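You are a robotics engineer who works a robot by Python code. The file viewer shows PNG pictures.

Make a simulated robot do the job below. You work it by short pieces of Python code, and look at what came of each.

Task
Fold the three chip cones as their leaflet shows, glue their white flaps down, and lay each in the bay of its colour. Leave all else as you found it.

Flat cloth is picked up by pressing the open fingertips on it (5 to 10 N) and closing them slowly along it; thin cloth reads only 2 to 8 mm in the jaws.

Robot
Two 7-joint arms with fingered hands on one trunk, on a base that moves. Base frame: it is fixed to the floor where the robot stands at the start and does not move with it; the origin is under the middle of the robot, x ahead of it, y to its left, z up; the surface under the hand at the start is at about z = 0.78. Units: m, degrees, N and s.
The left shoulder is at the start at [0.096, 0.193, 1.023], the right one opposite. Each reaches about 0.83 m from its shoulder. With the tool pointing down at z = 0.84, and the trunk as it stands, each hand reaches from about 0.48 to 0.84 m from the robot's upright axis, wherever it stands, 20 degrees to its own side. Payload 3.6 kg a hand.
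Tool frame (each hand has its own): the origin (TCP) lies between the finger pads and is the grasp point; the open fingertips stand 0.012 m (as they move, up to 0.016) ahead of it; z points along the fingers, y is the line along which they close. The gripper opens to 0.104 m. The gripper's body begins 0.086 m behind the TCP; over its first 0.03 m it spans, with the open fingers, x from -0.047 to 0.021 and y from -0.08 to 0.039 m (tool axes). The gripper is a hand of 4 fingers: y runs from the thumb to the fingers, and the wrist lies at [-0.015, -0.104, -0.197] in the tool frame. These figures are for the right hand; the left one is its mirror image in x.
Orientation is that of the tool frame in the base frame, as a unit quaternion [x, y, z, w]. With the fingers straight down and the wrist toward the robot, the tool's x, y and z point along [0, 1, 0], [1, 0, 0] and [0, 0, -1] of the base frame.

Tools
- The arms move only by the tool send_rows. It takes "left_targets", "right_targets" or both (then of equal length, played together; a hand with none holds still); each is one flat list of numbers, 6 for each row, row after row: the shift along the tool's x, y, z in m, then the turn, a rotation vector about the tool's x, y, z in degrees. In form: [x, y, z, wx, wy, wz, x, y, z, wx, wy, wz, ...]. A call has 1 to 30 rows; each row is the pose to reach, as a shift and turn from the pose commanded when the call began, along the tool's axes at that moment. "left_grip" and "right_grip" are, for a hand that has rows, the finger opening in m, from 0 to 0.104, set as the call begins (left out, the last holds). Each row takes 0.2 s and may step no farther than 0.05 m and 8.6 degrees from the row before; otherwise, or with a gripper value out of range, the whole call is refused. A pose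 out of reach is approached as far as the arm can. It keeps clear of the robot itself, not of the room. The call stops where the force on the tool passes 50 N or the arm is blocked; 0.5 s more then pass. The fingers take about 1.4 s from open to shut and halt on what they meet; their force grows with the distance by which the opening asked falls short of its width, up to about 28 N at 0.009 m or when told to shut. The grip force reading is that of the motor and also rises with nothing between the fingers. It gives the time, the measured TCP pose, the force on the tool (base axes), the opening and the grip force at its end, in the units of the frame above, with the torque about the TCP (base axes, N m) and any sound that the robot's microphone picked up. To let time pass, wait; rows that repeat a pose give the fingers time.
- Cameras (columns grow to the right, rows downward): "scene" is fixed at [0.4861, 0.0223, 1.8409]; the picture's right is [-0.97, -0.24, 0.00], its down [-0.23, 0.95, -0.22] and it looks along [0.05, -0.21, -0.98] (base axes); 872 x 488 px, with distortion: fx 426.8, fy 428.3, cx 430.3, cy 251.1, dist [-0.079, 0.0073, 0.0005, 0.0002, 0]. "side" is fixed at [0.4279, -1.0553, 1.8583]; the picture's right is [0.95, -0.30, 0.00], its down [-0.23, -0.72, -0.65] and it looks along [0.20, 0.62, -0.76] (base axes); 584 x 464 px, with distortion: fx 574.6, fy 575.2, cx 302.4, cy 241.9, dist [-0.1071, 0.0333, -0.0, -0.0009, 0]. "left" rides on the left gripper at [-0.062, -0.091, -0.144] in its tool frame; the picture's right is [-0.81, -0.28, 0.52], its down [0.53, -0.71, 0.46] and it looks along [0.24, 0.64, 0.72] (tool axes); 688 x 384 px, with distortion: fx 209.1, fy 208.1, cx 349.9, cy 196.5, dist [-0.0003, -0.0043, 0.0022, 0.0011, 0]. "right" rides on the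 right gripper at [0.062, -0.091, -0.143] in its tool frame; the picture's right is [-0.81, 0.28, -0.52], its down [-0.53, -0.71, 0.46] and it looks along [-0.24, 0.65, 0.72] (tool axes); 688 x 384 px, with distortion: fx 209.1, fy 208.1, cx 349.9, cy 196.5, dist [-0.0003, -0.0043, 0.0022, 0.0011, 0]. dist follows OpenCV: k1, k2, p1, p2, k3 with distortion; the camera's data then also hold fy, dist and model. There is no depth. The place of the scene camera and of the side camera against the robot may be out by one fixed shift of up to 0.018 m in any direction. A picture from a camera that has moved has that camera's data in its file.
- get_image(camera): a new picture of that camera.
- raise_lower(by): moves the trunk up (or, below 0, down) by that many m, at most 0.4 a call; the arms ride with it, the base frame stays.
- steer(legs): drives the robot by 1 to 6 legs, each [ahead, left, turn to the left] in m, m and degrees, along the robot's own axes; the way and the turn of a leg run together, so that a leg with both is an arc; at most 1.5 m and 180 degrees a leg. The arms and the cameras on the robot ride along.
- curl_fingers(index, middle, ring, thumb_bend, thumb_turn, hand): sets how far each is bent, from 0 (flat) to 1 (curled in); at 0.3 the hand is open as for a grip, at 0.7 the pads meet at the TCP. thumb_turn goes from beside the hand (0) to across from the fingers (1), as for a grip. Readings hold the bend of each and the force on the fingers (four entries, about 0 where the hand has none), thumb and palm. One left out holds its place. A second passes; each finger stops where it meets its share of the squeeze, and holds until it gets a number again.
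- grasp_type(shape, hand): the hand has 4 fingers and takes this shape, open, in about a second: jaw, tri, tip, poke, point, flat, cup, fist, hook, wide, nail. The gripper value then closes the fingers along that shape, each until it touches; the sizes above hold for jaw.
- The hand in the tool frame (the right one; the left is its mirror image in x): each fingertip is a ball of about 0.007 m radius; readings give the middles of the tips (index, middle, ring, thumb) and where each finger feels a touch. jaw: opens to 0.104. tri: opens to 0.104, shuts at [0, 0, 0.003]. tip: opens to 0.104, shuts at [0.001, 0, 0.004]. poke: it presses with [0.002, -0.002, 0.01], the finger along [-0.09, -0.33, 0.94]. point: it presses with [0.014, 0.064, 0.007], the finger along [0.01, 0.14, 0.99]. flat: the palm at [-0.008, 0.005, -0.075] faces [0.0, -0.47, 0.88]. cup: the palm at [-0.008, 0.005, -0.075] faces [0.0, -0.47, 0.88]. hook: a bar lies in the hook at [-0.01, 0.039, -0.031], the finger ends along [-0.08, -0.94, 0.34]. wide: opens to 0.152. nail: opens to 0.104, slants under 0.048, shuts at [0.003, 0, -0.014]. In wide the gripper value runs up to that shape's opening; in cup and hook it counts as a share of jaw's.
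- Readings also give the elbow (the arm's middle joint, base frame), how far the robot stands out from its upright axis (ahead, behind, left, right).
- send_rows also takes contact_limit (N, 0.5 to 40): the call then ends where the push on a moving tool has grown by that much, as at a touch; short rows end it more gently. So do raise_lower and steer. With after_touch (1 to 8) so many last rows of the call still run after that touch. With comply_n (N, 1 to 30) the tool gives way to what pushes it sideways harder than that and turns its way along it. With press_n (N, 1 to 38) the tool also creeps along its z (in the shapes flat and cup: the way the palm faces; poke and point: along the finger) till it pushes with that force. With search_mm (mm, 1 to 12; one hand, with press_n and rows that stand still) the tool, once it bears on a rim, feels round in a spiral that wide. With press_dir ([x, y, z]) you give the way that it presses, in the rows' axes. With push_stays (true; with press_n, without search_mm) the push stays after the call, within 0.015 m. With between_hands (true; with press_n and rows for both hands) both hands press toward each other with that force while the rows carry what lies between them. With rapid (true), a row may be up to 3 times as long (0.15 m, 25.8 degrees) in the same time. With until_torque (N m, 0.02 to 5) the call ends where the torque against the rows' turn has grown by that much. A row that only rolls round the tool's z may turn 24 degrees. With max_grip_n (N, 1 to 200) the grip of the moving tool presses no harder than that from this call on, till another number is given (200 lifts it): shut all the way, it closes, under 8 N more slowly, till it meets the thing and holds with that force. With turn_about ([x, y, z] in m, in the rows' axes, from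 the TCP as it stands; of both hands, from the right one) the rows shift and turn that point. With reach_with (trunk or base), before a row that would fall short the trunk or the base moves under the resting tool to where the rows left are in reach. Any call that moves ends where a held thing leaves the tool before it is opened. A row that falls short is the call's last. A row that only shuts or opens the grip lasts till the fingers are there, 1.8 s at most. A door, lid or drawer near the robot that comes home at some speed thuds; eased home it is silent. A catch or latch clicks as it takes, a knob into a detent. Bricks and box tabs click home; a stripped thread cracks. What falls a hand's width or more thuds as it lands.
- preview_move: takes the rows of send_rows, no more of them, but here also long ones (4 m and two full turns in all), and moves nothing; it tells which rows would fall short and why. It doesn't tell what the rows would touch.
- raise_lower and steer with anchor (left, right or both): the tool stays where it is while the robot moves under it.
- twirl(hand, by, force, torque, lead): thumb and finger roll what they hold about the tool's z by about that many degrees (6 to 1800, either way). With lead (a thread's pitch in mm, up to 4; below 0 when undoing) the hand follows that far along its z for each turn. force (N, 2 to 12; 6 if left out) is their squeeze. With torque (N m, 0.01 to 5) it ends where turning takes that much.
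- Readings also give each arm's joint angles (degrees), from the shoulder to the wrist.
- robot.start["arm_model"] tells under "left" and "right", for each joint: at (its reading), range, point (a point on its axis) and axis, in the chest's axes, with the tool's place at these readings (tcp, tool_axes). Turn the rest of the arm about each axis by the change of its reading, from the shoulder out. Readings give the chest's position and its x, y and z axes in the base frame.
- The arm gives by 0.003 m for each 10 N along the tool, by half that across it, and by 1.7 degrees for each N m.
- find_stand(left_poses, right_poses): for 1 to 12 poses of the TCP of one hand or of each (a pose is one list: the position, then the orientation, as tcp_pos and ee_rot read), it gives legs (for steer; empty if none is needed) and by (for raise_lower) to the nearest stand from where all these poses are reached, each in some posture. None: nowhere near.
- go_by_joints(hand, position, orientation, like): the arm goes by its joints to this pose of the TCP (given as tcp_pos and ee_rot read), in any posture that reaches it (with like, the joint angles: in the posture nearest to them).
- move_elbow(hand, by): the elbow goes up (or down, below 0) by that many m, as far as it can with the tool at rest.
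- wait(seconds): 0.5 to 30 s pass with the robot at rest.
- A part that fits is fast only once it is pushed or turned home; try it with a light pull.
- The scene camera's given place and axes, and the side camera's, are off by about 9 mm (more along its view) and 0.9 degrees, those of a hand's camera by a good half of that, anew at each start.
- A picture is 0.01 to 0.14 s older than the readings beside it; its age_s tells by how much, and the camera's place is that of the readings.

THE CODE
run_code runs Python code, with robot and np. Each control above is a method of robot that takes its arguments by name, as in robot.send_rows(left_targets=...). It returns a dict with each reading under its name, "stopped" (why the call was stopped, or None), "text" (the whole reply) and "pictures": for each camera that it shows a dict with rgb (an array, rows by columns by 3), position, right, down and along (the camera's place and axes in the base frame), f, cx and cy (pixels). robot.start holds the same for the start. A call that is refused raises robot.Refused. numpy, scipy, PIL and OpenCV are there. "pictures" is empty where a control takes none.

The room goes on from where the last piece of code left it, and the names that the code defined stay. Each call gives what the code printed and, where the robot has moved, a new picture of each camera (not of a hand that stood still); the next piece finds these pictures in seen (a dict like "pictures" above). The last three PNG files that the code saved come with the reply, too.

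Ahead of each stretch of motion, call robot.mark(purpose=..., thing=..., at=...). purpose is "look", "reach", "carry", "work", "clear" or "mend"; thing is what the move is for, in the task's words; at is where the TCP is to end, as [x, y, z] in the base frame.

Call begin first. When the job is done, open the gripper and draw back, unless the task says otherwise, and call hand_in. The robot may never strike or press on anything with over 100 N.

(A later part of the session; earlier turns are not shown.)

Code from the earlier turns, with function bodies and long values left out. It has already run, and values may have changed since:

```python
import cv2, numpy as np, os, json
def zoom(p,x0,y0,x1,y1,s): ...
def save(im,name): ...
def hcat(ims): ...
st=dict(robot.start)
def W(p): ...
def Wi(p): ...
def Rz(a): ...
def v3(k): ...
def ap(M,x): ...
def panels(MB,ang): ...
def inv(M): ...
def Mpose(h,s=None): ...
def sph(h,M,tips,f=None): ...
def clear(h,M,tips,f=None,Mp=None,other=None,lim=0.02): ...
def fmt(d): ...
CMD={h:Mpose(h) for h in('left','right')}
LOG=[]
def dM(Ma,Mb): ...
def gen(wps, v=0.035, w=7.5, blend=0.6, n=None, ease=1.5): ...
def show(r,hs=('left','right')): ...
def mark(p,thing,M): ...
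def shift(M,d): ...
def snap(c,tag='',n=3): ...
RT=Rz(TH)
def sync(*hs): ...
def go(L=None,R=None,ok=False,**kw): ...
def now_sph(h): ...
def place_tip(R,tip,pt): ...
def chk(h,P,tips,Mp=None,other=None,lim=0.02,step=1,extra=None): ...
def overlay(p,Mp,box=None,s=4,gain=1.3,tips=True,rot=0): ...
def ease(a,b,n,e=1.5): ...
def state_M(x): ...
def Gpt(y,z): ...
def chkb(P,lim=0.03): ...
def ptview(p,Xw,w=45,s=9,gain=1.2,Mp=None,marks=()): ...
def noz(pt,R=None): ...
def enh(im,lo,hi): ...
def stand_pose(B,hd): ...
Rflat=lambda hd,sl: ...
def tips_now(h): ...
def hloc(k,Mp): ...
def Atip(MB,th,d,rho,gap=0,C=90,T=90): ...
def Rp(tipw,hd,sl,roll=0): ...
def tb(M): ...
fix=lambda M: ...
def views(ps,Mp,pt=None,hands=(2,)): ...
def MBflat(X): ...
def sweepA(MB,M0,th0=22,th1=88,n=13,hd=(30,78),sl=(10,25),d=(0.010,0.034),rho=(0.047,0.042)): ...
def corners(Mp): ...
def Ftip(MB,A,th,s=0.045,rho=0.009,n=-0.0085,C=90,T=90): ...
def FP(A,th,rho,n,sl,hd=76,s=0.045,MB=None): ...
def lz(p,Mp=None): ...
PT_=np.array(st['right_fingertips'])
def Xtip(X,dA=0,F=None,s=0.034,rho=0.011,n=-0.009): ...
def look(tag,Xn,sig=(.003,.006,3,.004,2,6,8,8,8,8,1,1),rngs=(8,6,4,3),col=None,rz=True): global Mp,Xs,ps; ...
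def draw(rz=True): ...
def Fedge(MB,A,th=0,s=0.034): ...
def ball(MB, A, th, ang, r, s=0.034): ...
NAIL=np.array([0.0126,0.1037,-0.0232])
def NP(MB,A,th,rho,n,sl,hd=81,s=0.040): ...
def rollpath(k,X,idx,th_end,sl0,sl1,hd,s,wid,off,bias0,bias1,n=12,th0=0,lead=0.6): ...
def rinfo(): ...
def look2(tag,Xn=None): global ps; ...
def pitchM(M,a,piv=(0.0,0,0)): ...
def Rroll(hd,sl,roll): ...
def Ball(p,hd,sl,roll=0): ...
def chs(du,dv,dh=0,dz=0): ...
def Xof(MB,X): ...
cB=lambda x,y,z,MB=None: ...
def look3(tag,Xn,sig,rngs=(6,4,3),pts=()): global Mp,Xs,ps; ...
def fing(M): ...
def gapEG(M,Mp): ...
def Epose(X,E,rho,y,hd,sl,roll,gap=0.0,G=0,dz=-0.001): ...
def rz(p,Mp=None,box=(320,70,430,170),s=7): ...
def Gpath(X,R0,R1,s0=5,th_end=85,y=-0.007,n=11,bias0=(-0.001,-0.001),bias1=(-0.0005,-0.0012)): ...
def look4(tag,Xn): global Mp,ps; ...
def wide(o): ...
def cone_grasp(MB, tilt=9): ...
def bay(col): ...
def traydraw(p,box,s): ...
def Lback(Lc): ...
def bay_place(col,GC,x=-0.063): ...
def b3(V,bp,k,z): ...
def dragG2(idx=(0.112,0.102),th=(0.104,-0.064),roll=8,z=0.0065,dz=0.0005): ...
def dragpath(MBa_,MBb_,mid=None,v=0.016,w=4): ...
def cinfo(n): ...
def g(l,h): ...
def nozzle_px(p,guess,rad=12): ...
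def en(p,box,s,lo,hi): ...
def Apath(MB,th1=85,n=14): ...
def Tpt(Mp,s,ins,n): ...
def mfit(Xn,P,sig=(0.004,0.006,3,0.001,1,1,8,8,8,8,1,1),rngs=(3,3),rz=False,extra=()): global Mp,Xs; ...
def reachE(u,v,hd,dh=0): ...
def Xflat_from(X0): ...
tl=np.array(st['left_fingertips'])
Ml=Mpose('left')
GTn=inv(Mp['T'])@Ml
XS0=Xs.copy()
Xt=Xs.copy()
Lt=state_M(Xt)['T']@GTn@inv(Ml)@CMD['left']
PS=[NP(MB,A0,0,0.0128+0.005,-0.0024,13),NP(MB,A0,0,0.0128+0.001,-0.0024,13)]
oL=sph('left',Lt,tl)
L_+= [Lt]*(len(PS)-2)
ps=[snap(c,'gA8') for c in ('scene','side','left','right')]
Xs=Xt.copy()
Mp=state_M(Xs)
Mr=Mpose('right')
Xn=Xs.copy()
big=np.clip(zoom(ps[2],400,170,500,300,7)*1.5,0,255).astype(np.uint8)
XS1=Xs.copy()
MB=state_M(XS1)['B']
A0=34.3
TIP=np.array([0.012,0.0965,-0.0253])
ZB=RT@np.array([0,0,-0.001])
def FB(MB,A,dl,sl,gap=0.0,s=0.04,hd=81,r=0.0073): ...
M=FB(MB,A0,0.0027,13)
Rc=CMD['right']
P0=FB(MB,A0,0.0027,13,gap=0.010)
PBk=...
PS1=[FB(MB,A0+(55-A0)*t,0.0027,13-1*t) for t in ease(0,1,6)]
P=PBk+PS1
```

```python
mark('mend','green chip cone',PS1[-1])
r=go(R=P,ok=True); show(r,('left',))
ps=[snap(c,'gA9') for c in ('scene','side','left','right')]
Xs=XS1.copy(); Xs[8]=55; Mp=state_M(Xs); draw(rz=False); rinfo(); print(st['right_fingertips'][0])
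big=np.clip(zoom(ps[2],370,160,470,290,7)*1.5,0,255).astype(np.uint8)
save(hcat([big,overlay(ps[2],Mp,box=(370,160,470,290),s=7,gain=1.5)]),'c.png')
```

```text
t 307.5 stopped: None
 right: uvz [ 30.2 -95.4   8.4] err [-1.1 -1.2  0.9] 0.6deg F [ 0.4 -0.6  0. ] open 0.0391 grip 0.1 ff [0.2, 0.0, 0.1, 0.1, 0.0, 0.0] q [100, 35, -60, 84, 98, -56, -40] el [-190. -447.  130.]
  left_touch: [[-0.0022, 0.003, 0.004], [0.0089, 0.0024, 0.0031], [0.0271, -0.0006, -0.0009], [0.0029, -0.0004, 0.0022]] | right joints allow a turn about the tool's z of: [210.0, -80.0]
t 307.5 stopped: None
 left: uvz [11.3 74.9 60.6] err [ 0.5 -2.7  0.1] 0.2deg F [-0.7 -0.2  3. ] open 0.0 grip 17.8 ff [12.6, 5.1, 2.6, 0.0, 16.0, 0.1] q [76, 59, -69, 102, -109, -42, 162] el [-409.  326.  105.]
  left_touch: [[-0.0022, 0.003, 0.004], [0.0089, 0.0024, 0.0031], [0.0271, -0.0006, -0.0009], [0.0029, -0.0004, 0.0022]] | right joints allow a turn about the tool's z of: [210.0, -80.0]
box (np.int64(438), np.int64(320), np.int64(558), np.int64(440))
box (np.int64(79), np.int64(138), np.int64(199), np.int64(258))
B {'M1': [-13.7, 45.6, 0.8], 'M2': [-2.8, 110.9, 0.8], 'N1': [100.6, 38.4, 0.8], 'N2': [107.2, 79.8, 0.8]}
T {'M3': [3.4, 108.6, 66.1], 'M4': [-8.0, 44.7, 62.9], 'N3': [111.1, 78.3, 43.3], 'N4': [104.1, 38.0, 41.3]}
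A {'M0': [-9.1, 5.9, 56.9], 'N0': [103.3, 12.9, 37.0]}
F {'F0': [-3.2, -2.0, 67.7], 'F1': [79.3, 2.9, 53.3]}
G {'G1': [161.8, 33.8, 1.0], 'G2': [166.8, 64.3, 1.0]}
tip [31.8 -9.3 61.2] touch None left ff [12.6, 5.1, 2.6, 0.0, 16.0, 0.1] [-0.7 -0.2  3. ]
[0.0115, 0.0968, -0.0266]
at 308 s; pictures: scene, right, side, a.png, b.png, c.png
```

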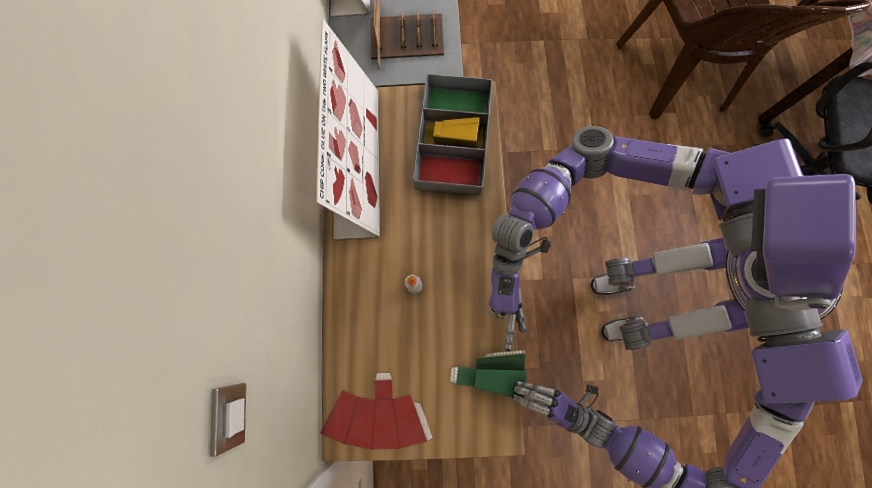

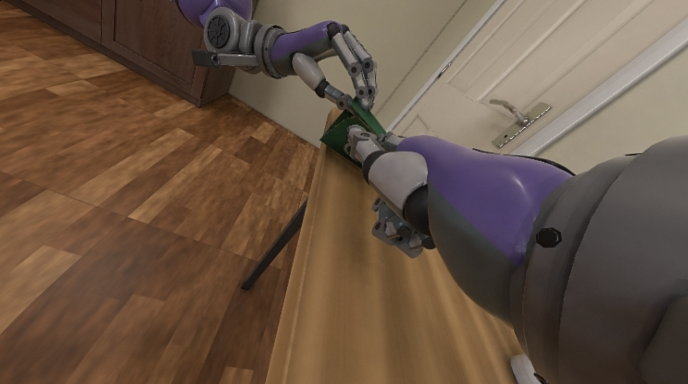

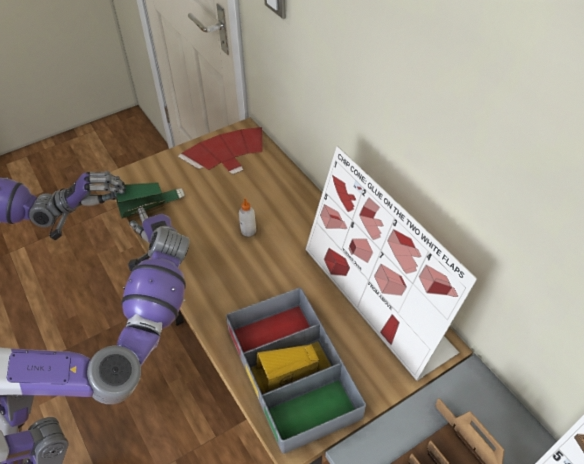

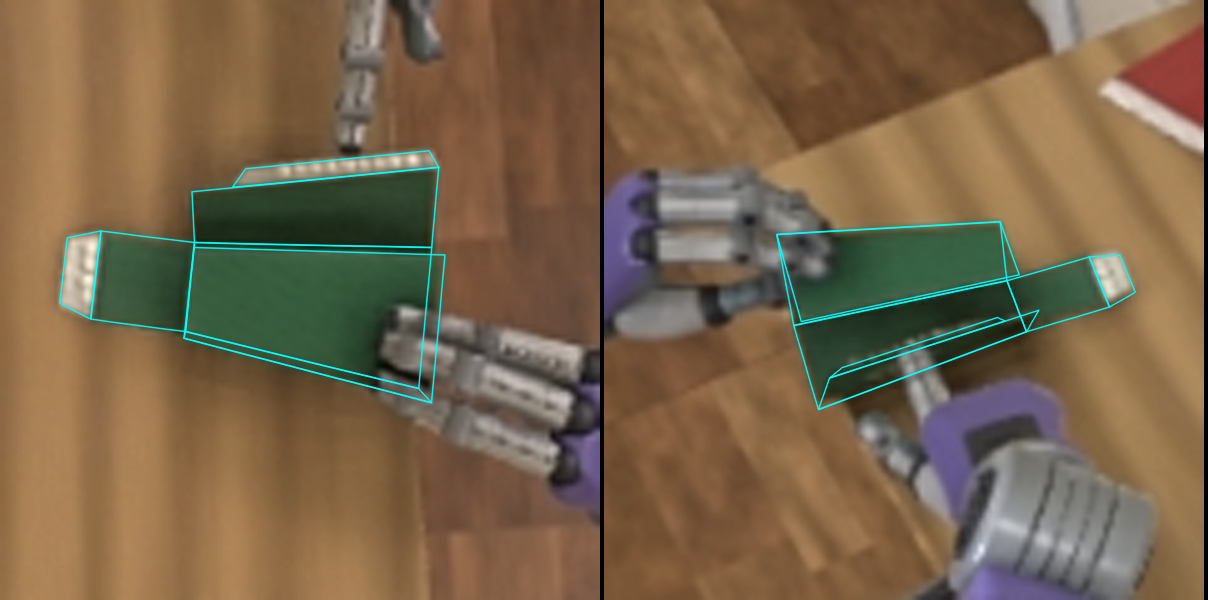

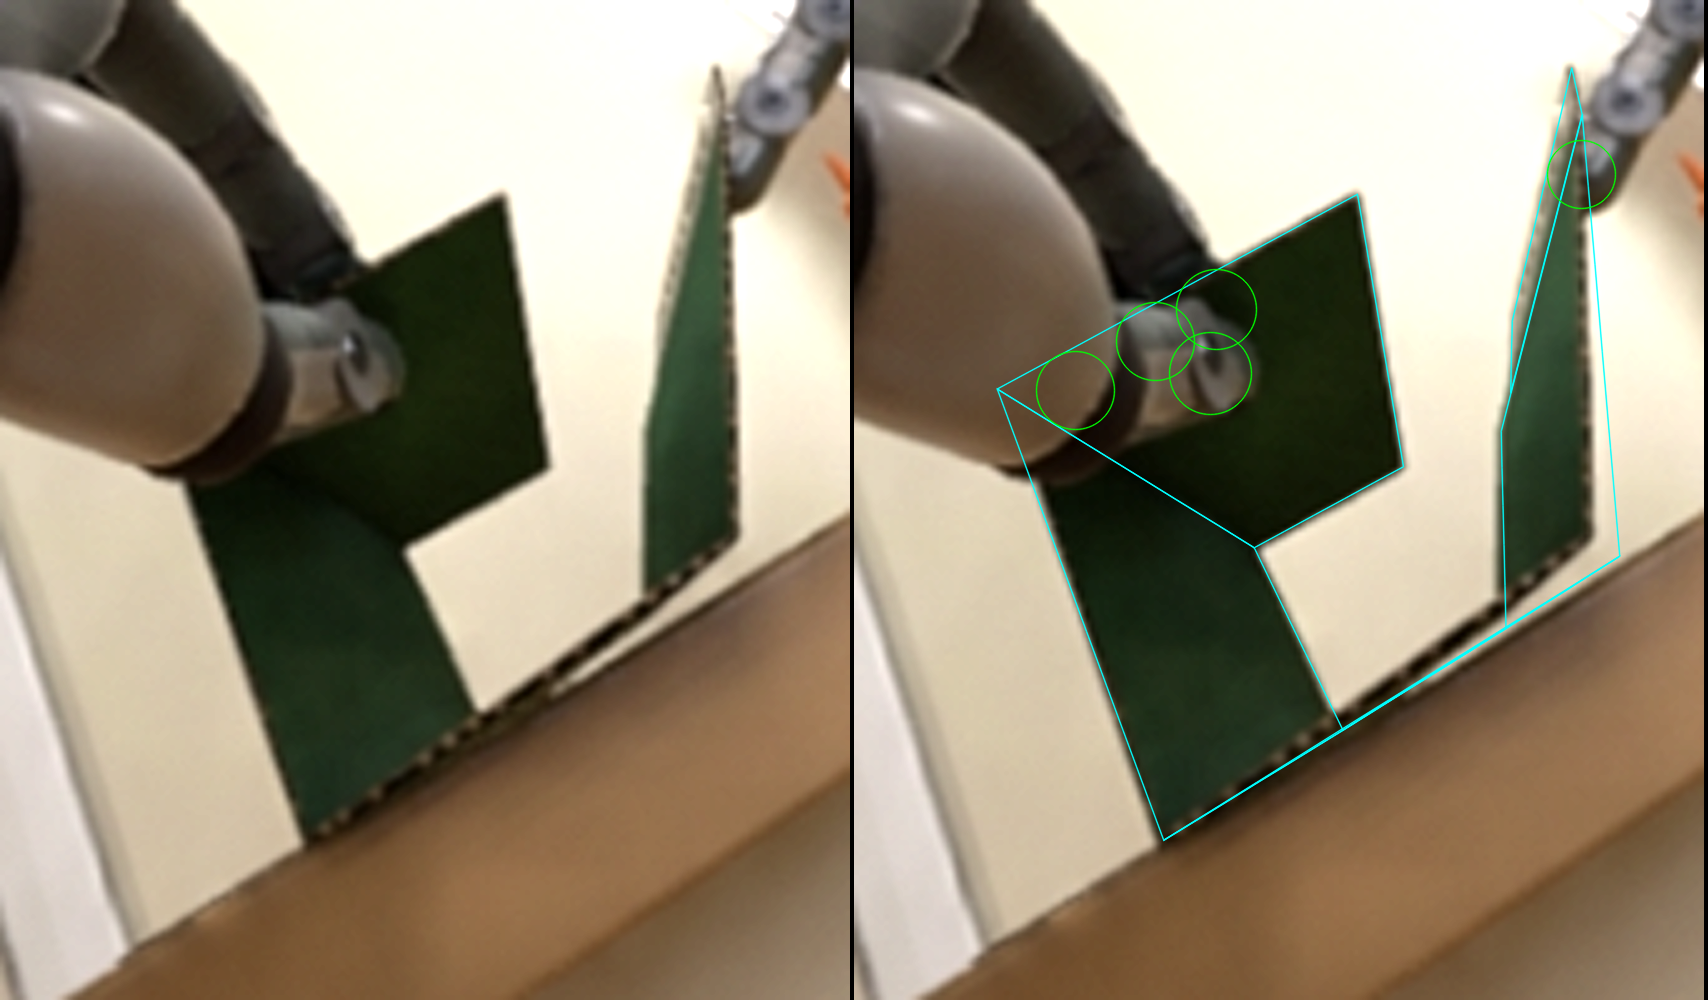

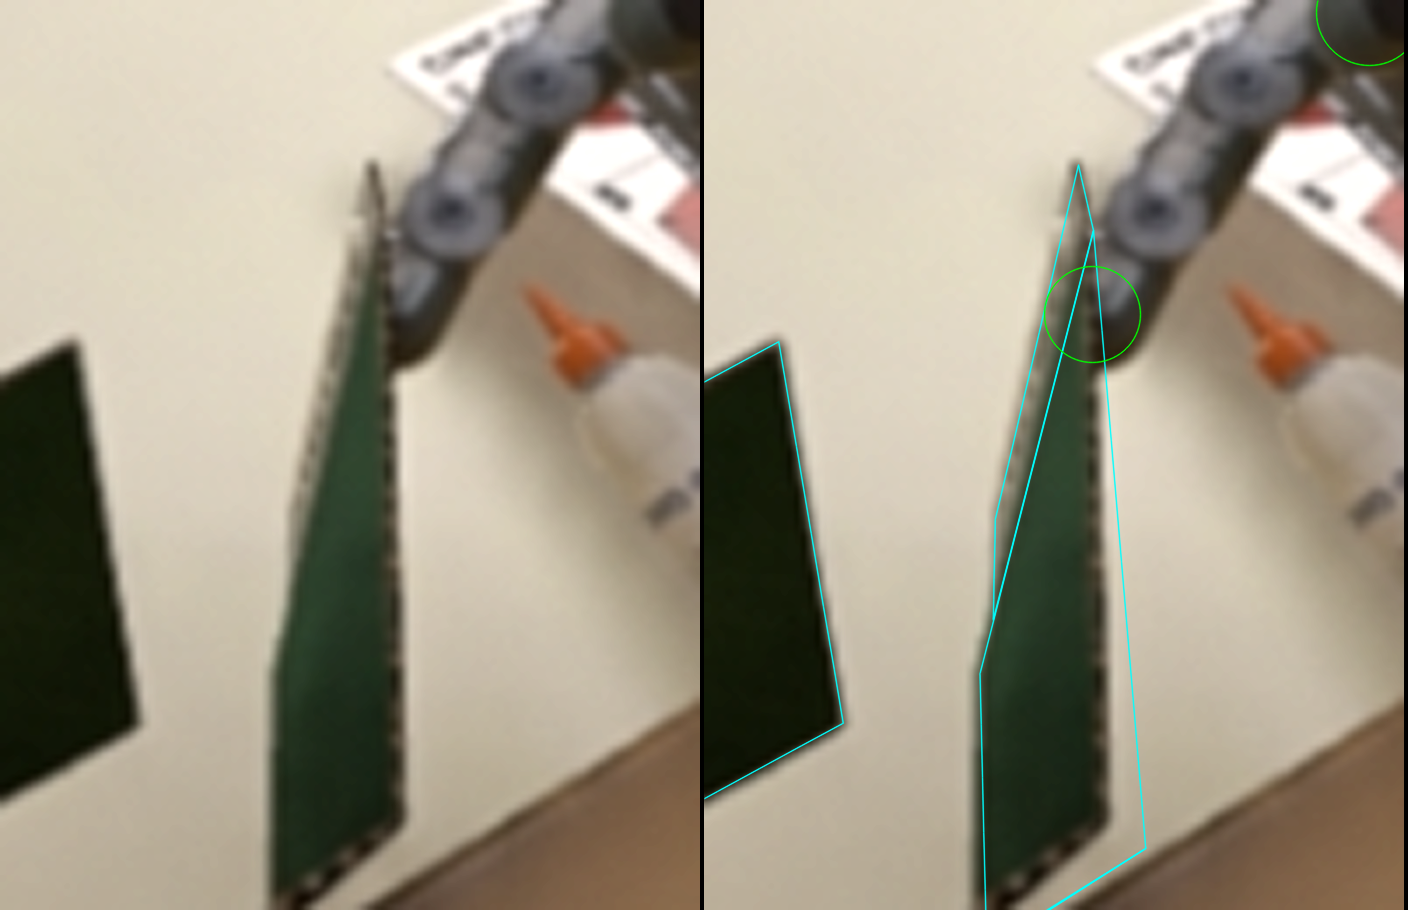

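```python
Xn=XS1.copy(); Xn[8]=48; Xn[5]=-4; Xn[6]=94; Xn[3]=0.003; Xn[1]+=0.001
mfit(Xn,dict(M1=(738,540),M2=(305,845),N1=(645,598),N2=(478,715),N3=(404,550),N4=(549,466),M4=(505,194),F0=(716,66),N0=(646,432)),sig=(0.004,0.006,3,0.004,2,6,8,8,8,4,1,1),rngs=(4,3))
Mr=Mpose('right'); c=ap(Mr,st['right_fingertips'][0])
def inF(Mp,c,k='F'):
    f=hloc(k,Mp); o=f(0,0,0); E_=np.c_[f(1,0,0)-o,f(0,1,0)-o,f(0,0,1)-o]; return np.linalg.solve(E_,c-o)
print('ball in F',(inF(Mp,c)*1e3).round(1),'nail',(inF(Mp,ap(Mr,NAIL+np.array(st['right_fingertips'][0])-PT_[0]))*1e3).round(1))
print('cmd tip',(Wi(ap(CMD['right'],TIP))*1e3).round(1))
```

```text
fit n 294 u,v,z mm [-7.9 79.3  2.3] hd,pitch,roll [-9.8 -0.3 -2.7] {'C': 94.2, 'T': 90.5, 'A': 50.4, 'F': 0.4, 'E': 0.2, 'G': 0.0}
box (np.int64(438), np.int64(321), np.int64(558), np.int64(441))
box (np.int64(79), np.int64(138), np.int64(199), np.int64(258))
B {'M1': [-13.1, 46.8, 3.9], 'M2': [-1.7, 111.9, 0.8], 'N1': [101.1, 38.8, 3.9], 'N2': [108.0, 80.1, 2.0]}
T {'M3': [3.5, 108.6, 66.1], 'M4': [-8.1, 44.8, 62.6], 'N3': [111.3, 77.9, 44.5], 'N4': [104.2, 37.6, 42.3]}
A {'M0': [-9.0, 5.2, 58.6], 'N0': [103.6, 12.0, 39.2]}
F {'F0': [-3.1, -3.0, 69.3], 'F1': [79.5, 1.7, 55.3]}
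G {'G1': [162.3, 33.7, 4.1], 'G2': [167.6, 64.1, 2.7]}
ball in F [38.8 17.7 -7.9] nail [40.1 13.7 -1.2]
cmd tip [32.8 -7.6 58.4]
at 308 s; pictures: a.png, b.png
```

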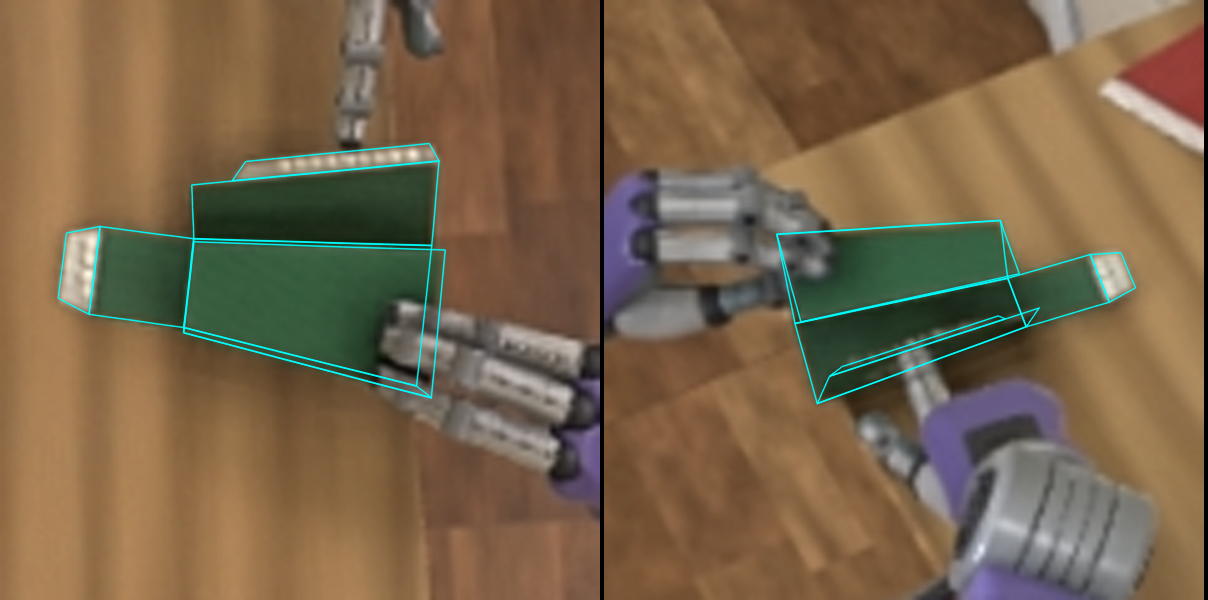

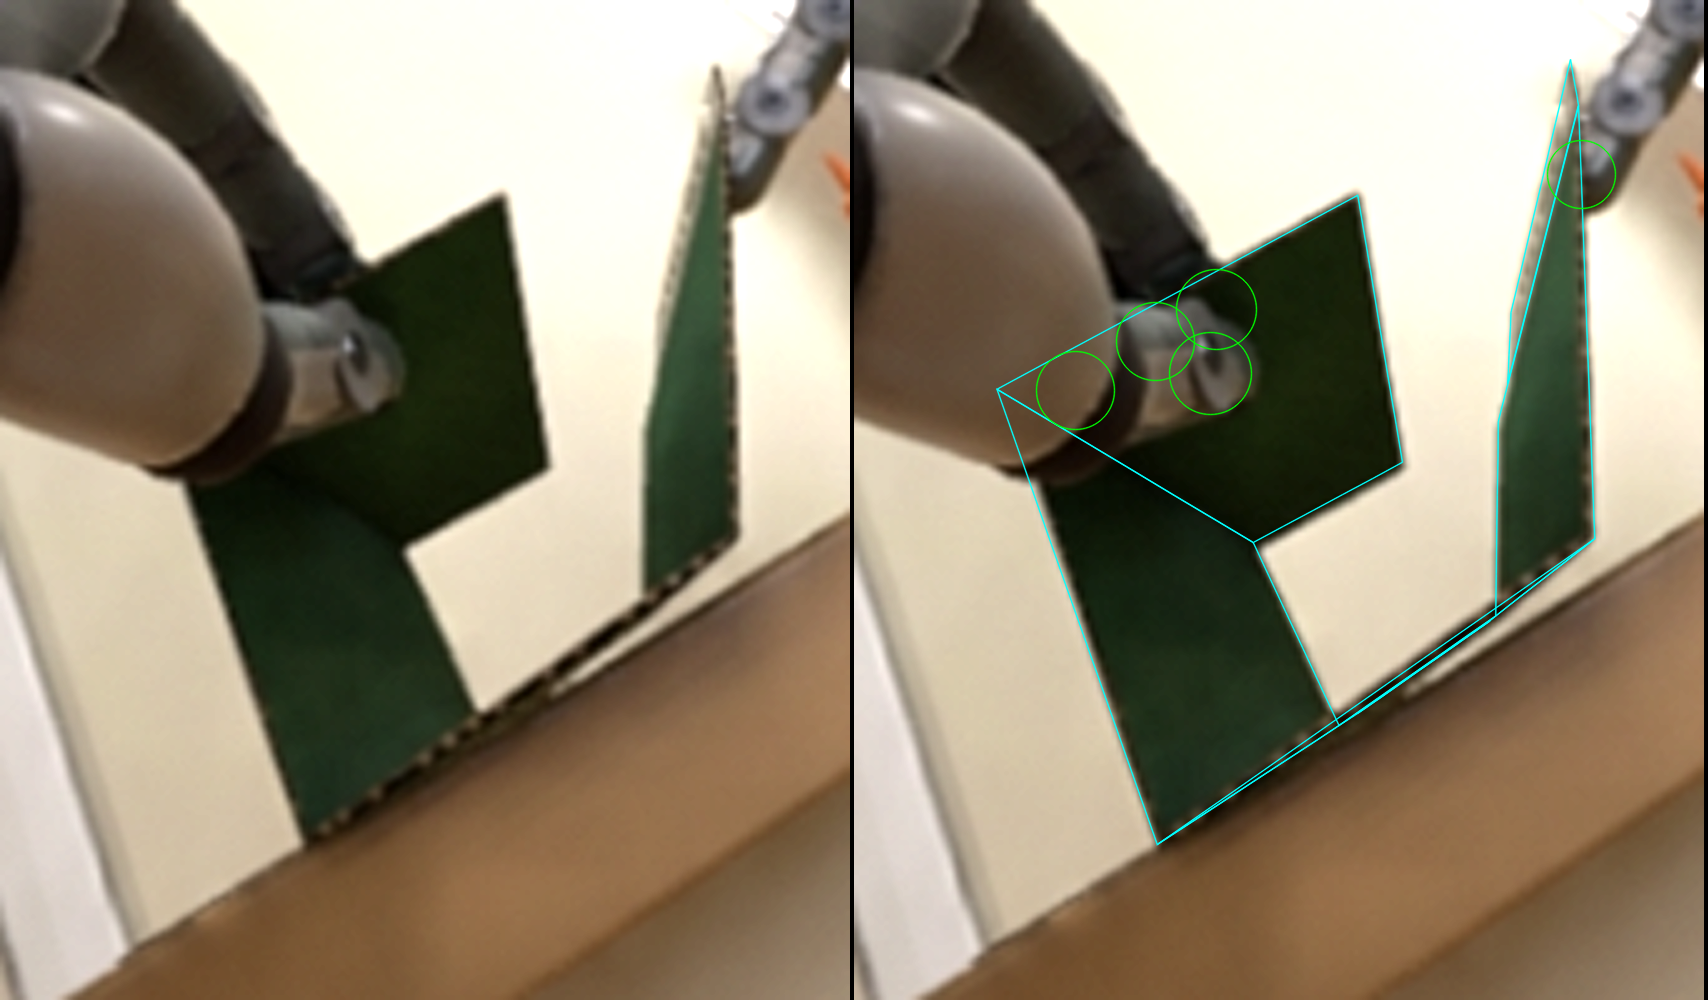

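```python
Xc=Xs.copy(); Ml=Mpose('left'); GTn=inv(Mp['T'])@Ml
# flat target: keep the C hinge where it is
a=Wi(ap(Mp['B'],v3('M2'))); o=a-Rz(Xc[2])@np.array(v3('M2'))
Xf=np.array([o[0],o[1],Xc[2],0.0008,0,0,90.0,90.0,88.5,0,0,0]); print(Xf.round(4))
Lt=state_M(Xf)['T']@GTn@inv(Ml)@CMD['left']; print(tb(CMD['left']),tb(Lt),dM(CMD['left'],Lt))
tipm=np.array(st['right_fingertips'][0]); Mr=Mpose('right')
nail=ap(Mr,NAIL+tipm-PT_[0]); e0=hloc('F',Mp)(0.04,0.0145,0); off0=nail-e0; print((RT.T@off0*1e3).round(1))
Rc=CMD['right']; nl_cmd=ap(Rc,NAIL); bias=nl_cmd-nail; print('cmd-actual',(RT.T@bias*1e3).round(1))
P=[]
for t in ease(0,1,9):
    a_=min(1,t/0.45); X=Xc+(Xf-Xc)*a_
    incl=(Xc[8]-Xc[5])*(1-t)+Xf[8]*t; X[8]=incl+X[5]; X[9]=0
    f=hloc('F',state_M(X))
    tgt=f(0.04,0.0137-0.0016*t,-0.0012+0.0003*t)
    P.append(place_tip(Rflat(81,12-2*t),NAIL,tgt+bias))
print([(Wi(ap(m,NAIL)-bias)*1e3).round(1).tolist() for m in P])
L_=gen([CMD['left'],Lt],n=3)+[Lt]*6
mark('work','green chip cone',P[-1])
r=go(L=L_,R=P,ok=True)
ps=[snap(c,'gA10') for c in ('scene','side','left','right')]
Xs=Xf.copy(); Mp=state_M(Xs); draw(rz=False); rinfo(); print(st['right_fingertips'][0])
```

```text
[-0.0079  0.0792 -9.8011  0.0008  0.      0.     90.     90.     88.5     0.      0.      0.    ]
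[10.7 77.6 60.5] [11.8 78.9 61.2] (np.float64(0.0018537505514507322), np.float64(2.039405339255639))
[-0.1 -0.5 -1.4]
cmd-actual [ 0.6  1.4 -3.5]
[[32.8, 0.0, 62.7], [33.1, 5.0, 64.9], [33.4, 10.3, 66.7], [33.7, 15.7, 68.1], [34.1, 21.3, 69.8], [34.4, 27.0, 71.2], [34.8, 32.8, 72.1], [35.2, 38.6, 72.5], [35.3, 40.5, 72.5]]
t 309.6 stopped: None
 left: uvz [12.1 77.2 61.9] err [ 0.3 -1.8  0.7] 0.3deg F [-0.6  0.9  3.7] open 0.0 grip 18.3 ff [12.7, 5.4, 3.0, 0.0, 16.1, 0.0] q [76, 59, -69, 102, -108, -42, 163] el [-409.  325.  101.]
 right: uvz [ 32.7 -52.3  15.7] err [-1.3 -1.9  0.8] 0.4deg F [ 0.9 -1.1  0.2] open 0.0391 grip 0.8 ff [1.0, 0.0, 0.1, 0.1, 0.0, 0.1] q [100, 29, -60, 81, 96, -54, -38] el [-178. -416.  127.]
  left_touch: [[-0.0016, 0.0032, 0.0045], [0.0092, 0.0013, 0.0042], [0.0263, -0.0009, -0.0005], [0.0014, 0.0008, 0.0015]] | right_touch: [[0.0139, 0.105, -0.0251], -, -, -] | left joints allow a turn about the tool's z of: [110.0, -200.0] | right joints allow a turn about the tool's z of: [200.0, -70.0]
box (np.int64(438), np.int64(320), np.int64(558), np.int64(440))
box (np.int64(79), np.int64(138), np.int64(199), np.int64(258))
B {'M1': [-13.1, 46.7, 0.8], 'M2': [-1.7, 111.9, 0.8], 'N1': [101.2, 38.7, 0.8], 'N2': [108.0, 80.0, 0.8]}
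T {'M3': [4.6, 110.1, 66.1], 'M4': [-7.0, 46.2, 64.7], 'N3': [112.0, 78.9, 43.3], 'N4': [104.9, 38.5, 42.4]}
A {'M0': [-6.2, 44.4, 69.2], 'N0': [105.3, 37.3, 44.9]}
F {'F0': [0.2, 43.6, 82.5], 'F1': [82.0, 38.4, 64.9]}
G {'G1': [162.3, 33.6, 0.8], 'G2': [167.6, 64.1, 0.8]}
tip [34.8 32.4 69.8] touch [[0.0139, 0.105, -0.0251], None, None, None] left ff [12.7, 5.4, 3.0, 0.0, 16.1, 0.0] [-0.6  0.9  3.7]
[0.0111, 0.0968, -0.0248]
at 310 s; pictures: scene, right, left, side, a.png, b.png
```

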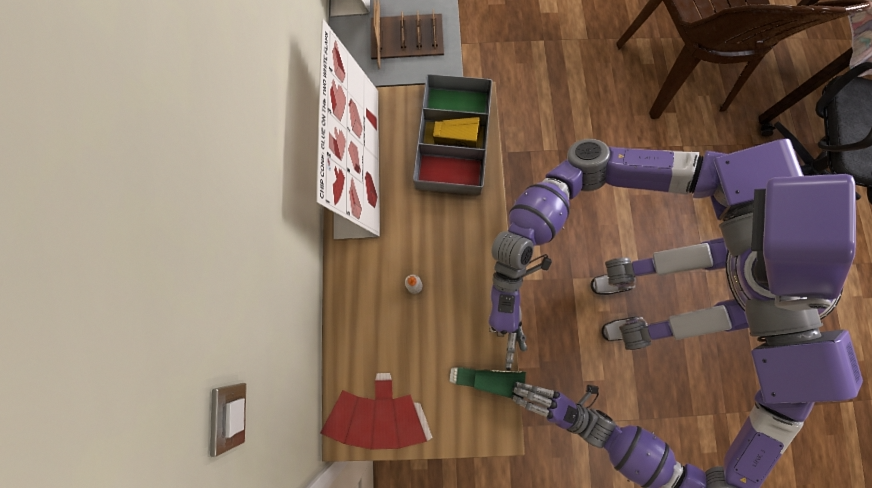

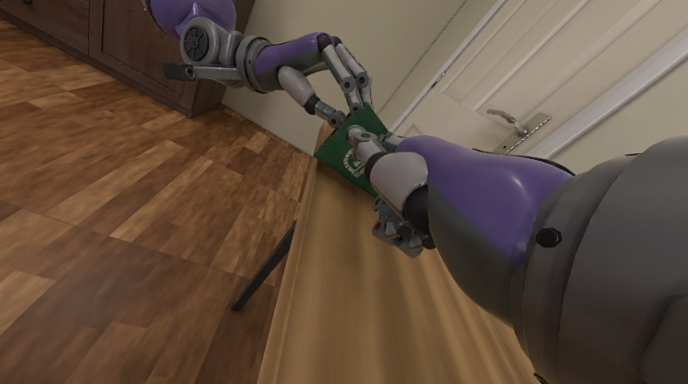

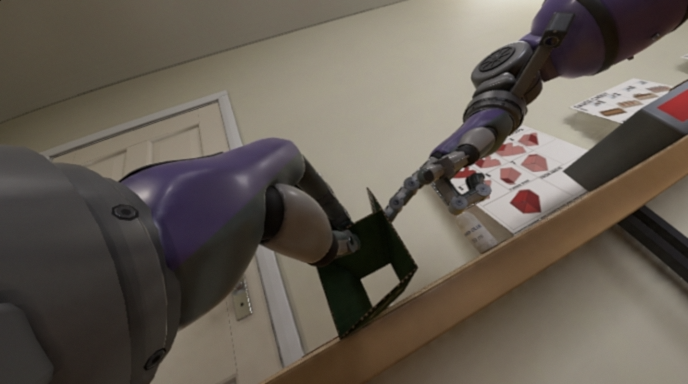

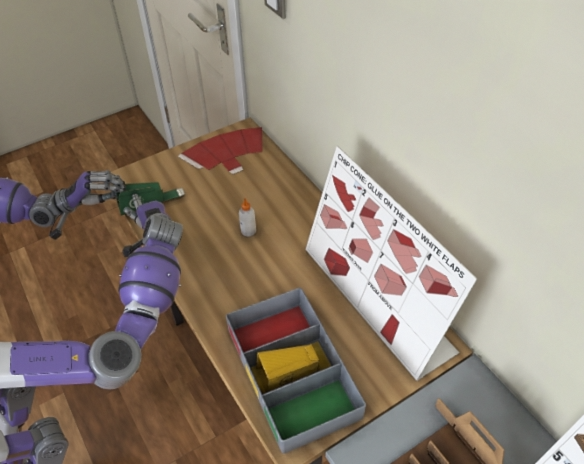

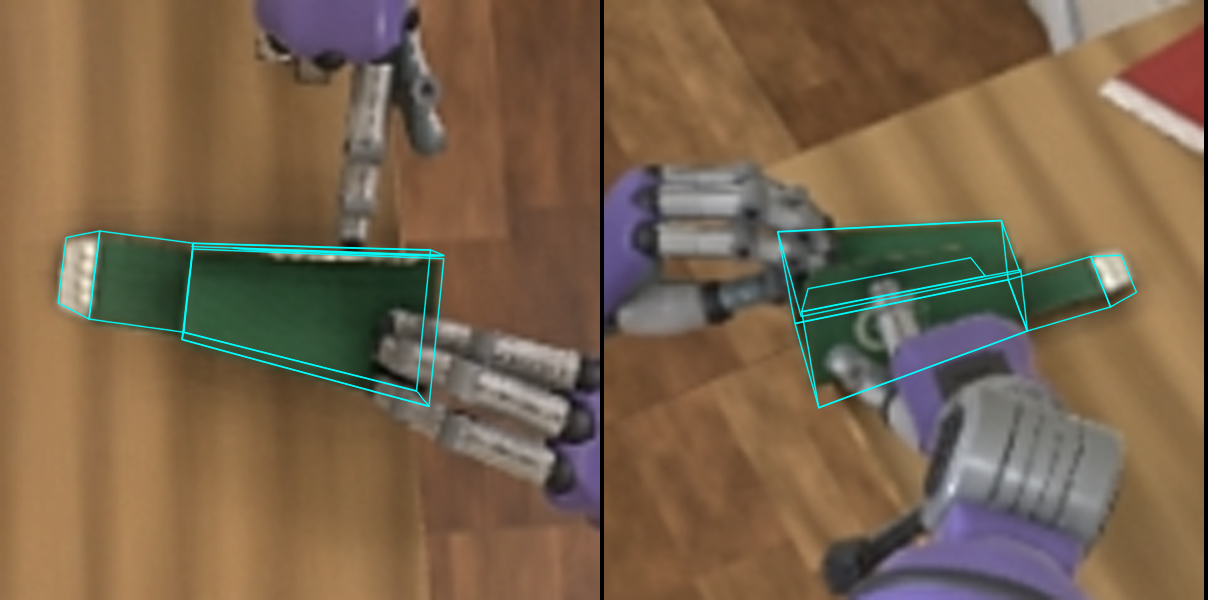

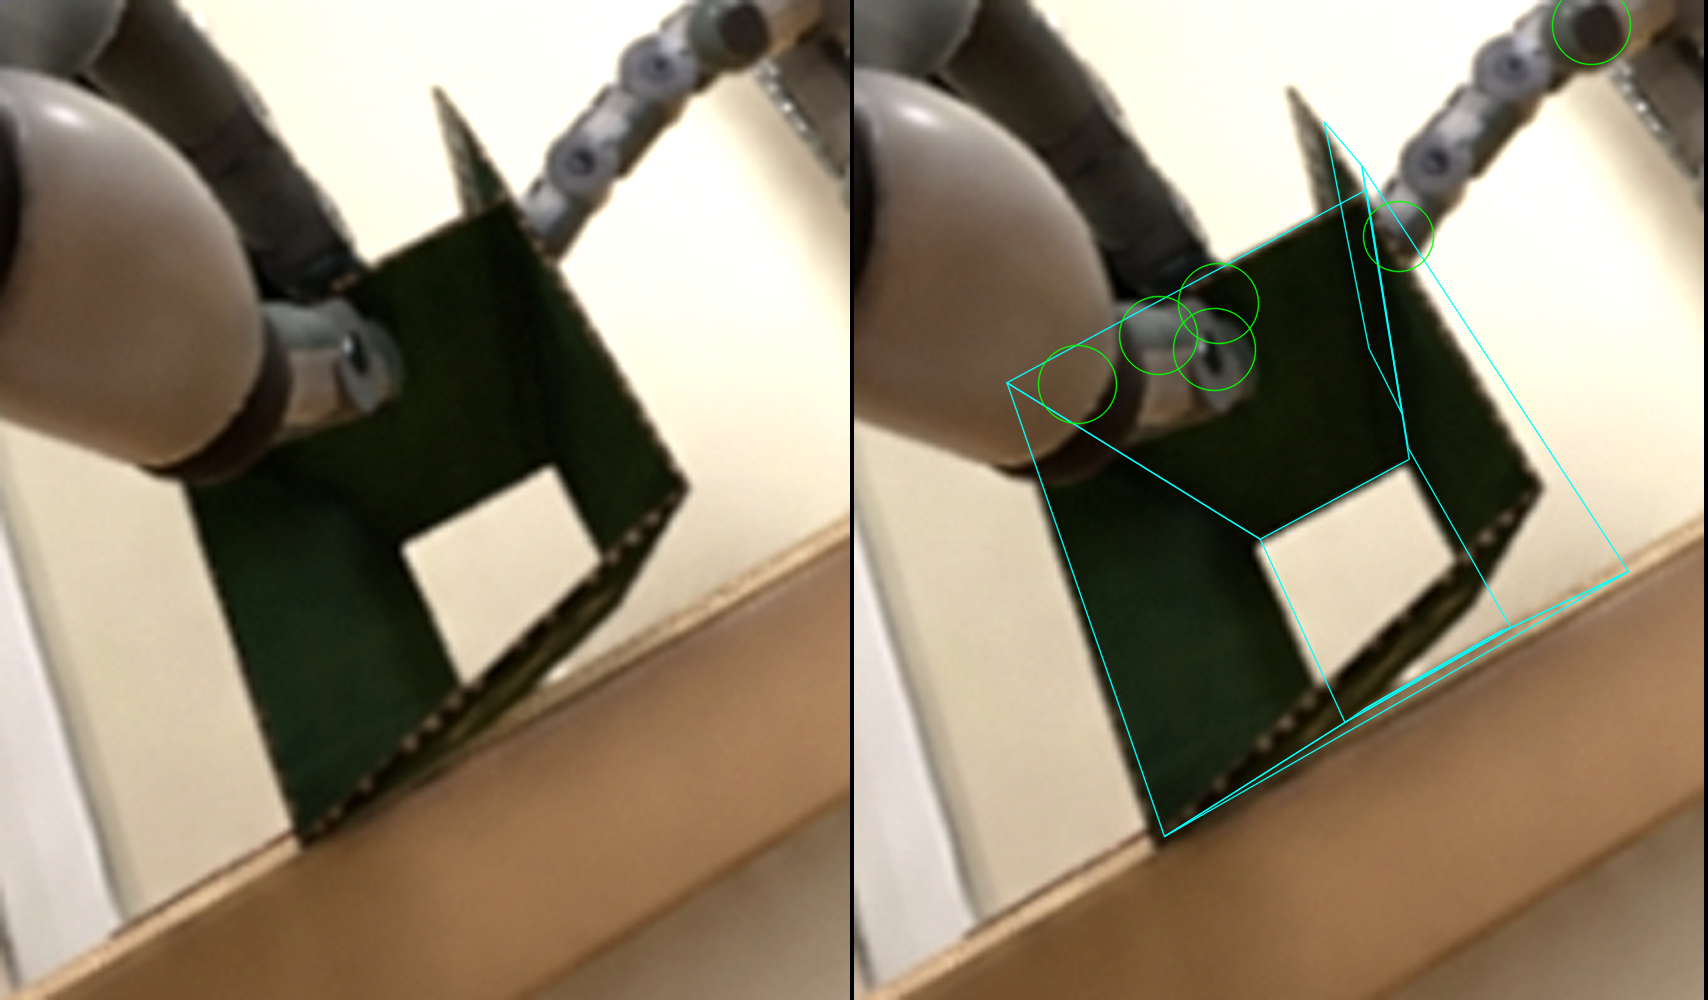

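```python
Xn=Xf.copy(); Xn[8]=77; Xn[5]=-13; Xn[6]=104; Xn[3]=0.008; Xn[1]+=0.001
mfit(Xn,dict(M1=(688,485),M2=(300,850),N1=(601,557),N2=(464,687),N3=(402,549),N4=(553,466),M4=(508,200),F0=(436,88)),sig=(0.004,0.006,3,0.006,2,8,10,8,10,6,1,1),rngs=(4,3))
Mr=Mpose('right'); c=ap(Mr,st['right_fingertips'][0])
print('ball in F',(inF(Mp,c)*1e3).round(1),'touch',(inF(Mp,ap(Mr,st['right_touch'][0]))*1e3).round(1),(Wi(ap(Mr,st['right_touch'][0]))*1e3).round(1))
print('edge',(Wi(hloc('F',Mp)(0.04,0.0145,0))*1e3).round(1),'T edge',(Wi(Tpt(Mp,0.04,0,0))*1e3).round(1),(inF(Mp,Tpt(Mp,0.04,0,0))*1e3).round(1))
for i in range(60,69):
    l=LOG[i]
    if l.get('right_touch'):
        d=np.array(l['right_touch'][0])-np.array(l['right_fingertips'][0]); print(i,'touch along/up/side',round((d@[0,0.88,0.47])*1e3,1),round((d@[0,0.47,-0.88])*1e3,1),round(d[0]*1e3,1),l['right_finger forces'][0])
d=np.array(st['right_touch'][0])-np.array(st['right_fingertips'][0]); print('now',round((d@[0,0.88,0.47])*1e3,1),round((d@[0,0.47,-0.88])*1e3,1),round(d[0]*1e3,1))
```

```text
fit n 267 u,v,z mm [-6.7 81.8  7. ] hd,pitch,roll [-10.1  -0.9 -12. ] {'C': 102.4, 'T': 92.1, 'A': 75.4, 'F': -1.8, 'E': -0.3, 'G': -0.0}
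box (np.int64(438), np.int64(324), np.int64(558), np.int64(444))
box (np.int64(78), np.int64(135), np.int64(198), np.int64(255))
B {'M1': [-12.1, 50.0, 13.9], 'M2': [-0.4, 113.7, 0.1], 'N1': [102.1, 41.2, 13.3], 'N2': [109.2, 81.5, 4.5]}
T {'M3': [3.3, 112.0, 65.5], 'M4': [-8.7, 48.3, 61.5], 'N3': [111.5, 80.4, 47.2], 'N4': [104.0, 40.2, 44.6]}
A {'M0': [-4.9, 46.5, 82.2], 'N0': [106.5, 38.9, 57.4]}
F {'F0': [1.5, 44.9, 95.4], 'F1': [83.2, 39.4, 77.4]}
G {'G1': [163.2, 35.5, 12.8], 'G2': [168.6, 65.3, 6.3]}
ball in F [ 42.3  -2.4 -11.5] touch [39.6 -0.7 -3.5] [33.2 40.4 72.7]
edge [37.1 42.5 87.6] T edge [30.7 45.4 55.6] [ 40.6 -18.3   0. ]
61 touch along/up/side 8.0 3.6 4.5 2.5
62 touch along/up/side 7.9 2.8 4.3 0.7
64 touch along/up/side 6.4 0.8 -0.6 0.6
65 touch along/up/side 3.4 -3.6 0.7 2.0
66 touch along/up/side 3.7 -3.9 0.9 2.7
67 touch along/up/side 3.7 -2.9 0.8 2.5
now 7.1 4.1 2.8
at 310 s; pictures: a.png, b.png
```

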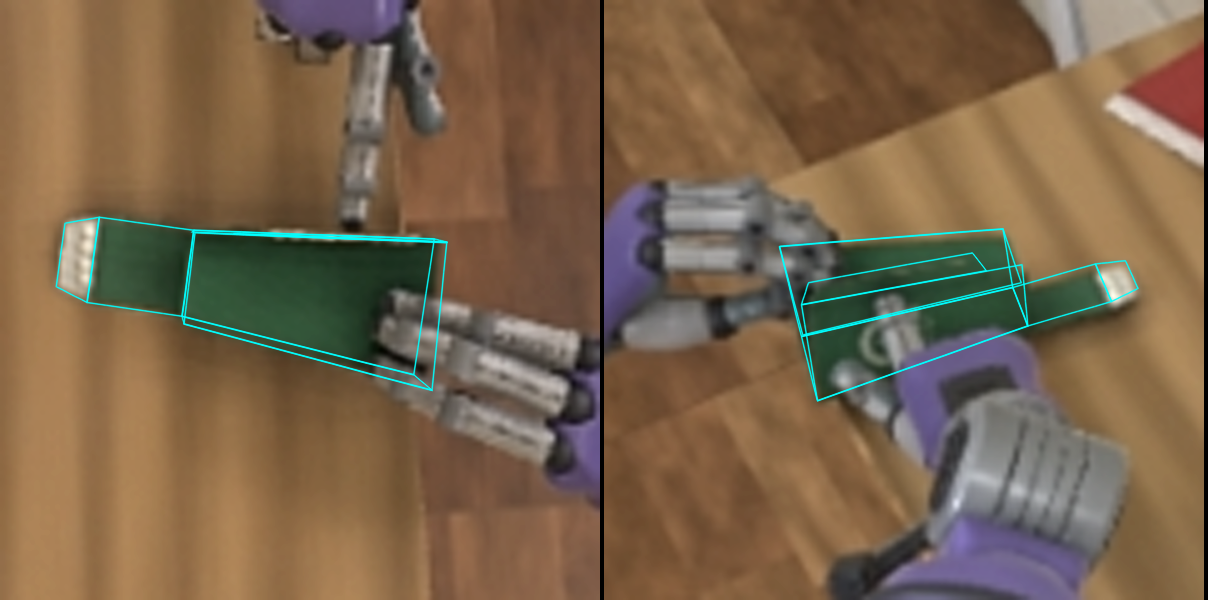

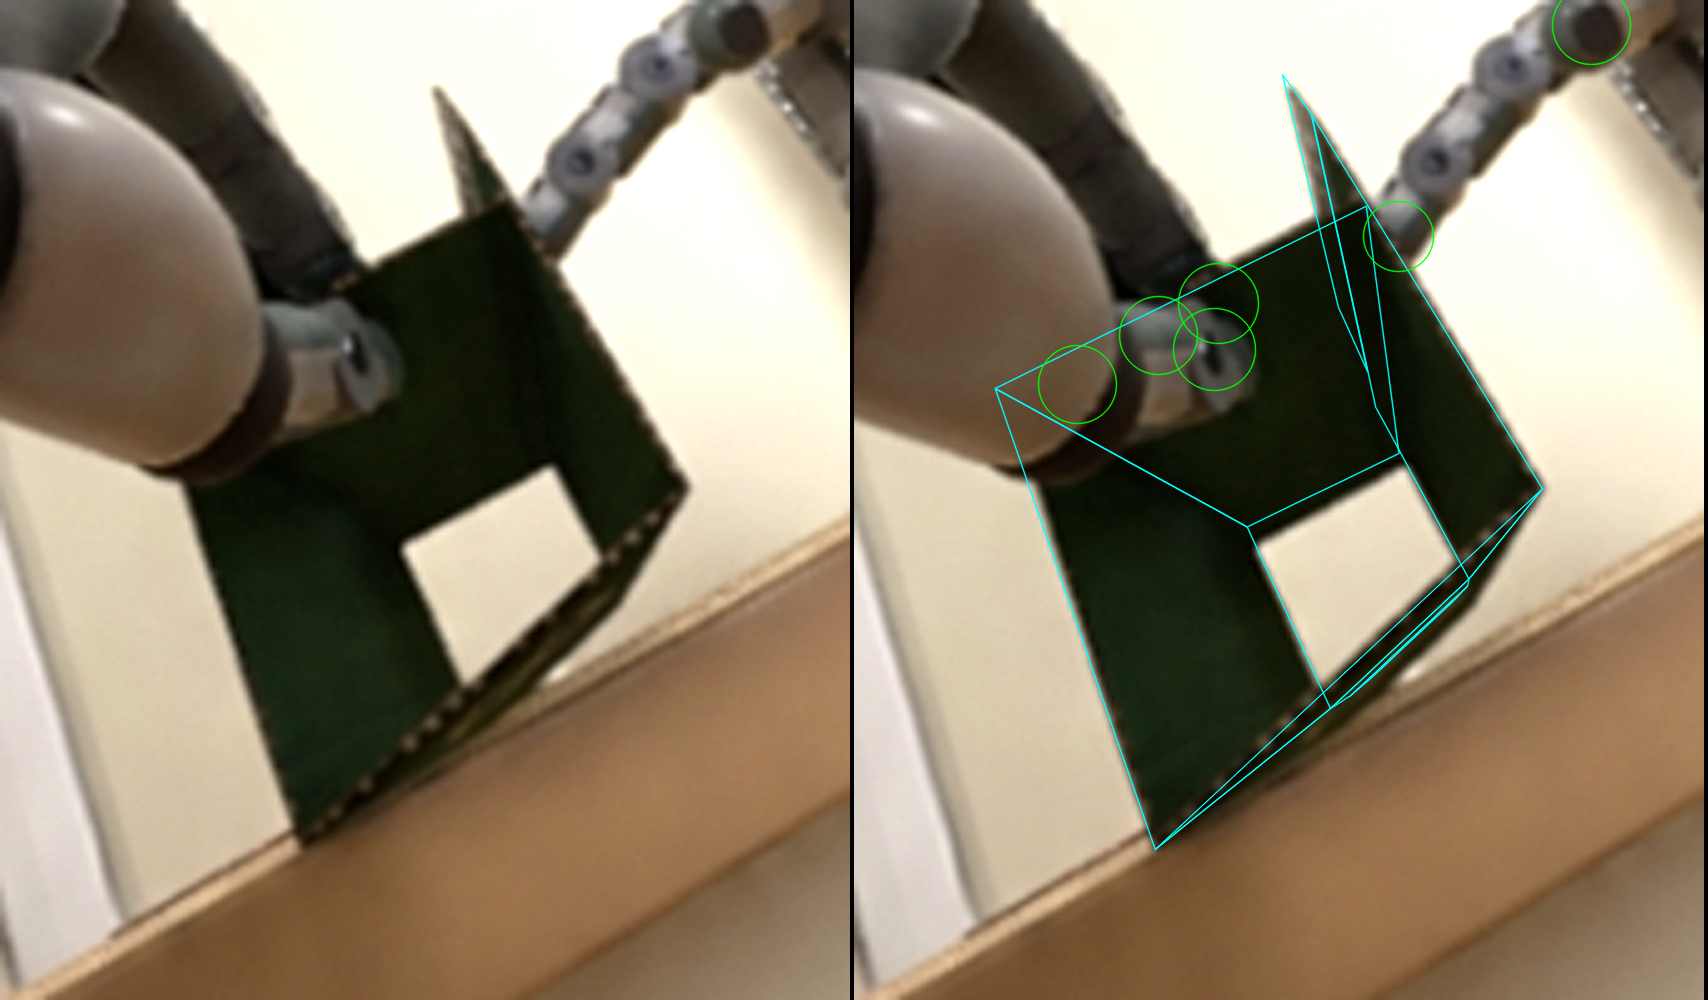

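```python
def tinfo():
    Mr=Mpose('right'); t=np.array(st['right_fingertips'][0]); print('ball',(Wi(ap(Mr,t))*1e3).round(1),'tip',t,'ff',st['right_finger forces'][0],end=' ')
    if st.get('right_touch') and LOG[-1].get('right_touch') and LOG[-1]['right_touch'][0] is not None:
        d=np.array(LOG[-1]['right_touch'][0])-t; print('touch along/up/side',round((d@[0,0.88,0.47])*1e3,1),round((d@[0,0.47,-0.88])*1e3,1),round(d[0]*1e3,1))
    else: print('no touch reading')
Rc=CMD['right']
U=shift(Rc,RT@np.array([0.003,-0.001,0.0225]))
P=gen([Rc,shift(Rc,RT@np.array([0,-0.0015,0.004])),U],n=6)
mark('mend','green chip cone',U)
r=go(R=P,ok=True); tinfo()
ps=[snap(c,'gA11') for c in ('scene','side','left','right')]
draw(rz=False)
big=np.clip(zoom(ps[2],330,150,430,280,7)*1.5,0,255).astype(np.uint8)
save(hcat([big,overlay(ps[2],Mp,box=(330,150,430,280),s=7,gain=1.5)]),'c.png')
```

```text
t 311.3 stopped: None
 right: uvz [ 37.  -52.2  38.6] err [-0.2 -1.6  1.2] 0.4deg F [-0.2 -0.1  0.2] open 0.0392 grip 0.2 ff [0.4, 0.0, 0.1, 0.0, 0.0, 0.0] q [104, 29, -61, 81, 97, -55, -37] el [-170. -419.  141.]
  left_touch: [[-0.0024, 0.0023, 0.0037], [0.0099, 0.0008, 0.0023], [0.0273, -0.0007, 0.0002], [0.0012, 0.0002, 0.0022]] | right_touch: [[0.0133, 0.1026, -0.0211], -, -, -] | right joints allow a turn about the tool's z of: [200.0, -60.0]
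ball [38.4 32.7 92.9] tip [ 0.0118  0.0969 -0.0249] ff 0.4 touch along/up/side 6.8 -0.7 1.5
box (np.int64(438), np.int64(324), np.int64(558), np.int64(444))
box (np.int64(78), np.int64(135), np.int64(198), np.int64(255))
B {'M1': [-12.1, 50.0, 13.9], 'M2': [-0.4, 113.7, 0.1], 'N1': [102.1, 41.2, 13.3], 'N2': [109.2, 81.5, 4.5]}
T {'M3': [3.3, 112.0, 65.5], 'M4': [-8.7, 48.3, 61.5], 'N3': [111.5, 80.4, 47.2], 'N4': [104.0, 40.2, 44.6]}
A {'M0': [-4.9, 46.5, 82.2], 'N0': [106.5, 38.9, 57.4]}
F {'F0': [1.5, 44.9, 95.4], 'F1': [83.2, 39.4, 77.4]}
G {'G1': [163.2, 35.5, 12.8], 'G2': [168.6, 65.3, 6.3]}
at 311 s; pictures: scene, right, side, a.png, b.png, c.png
```

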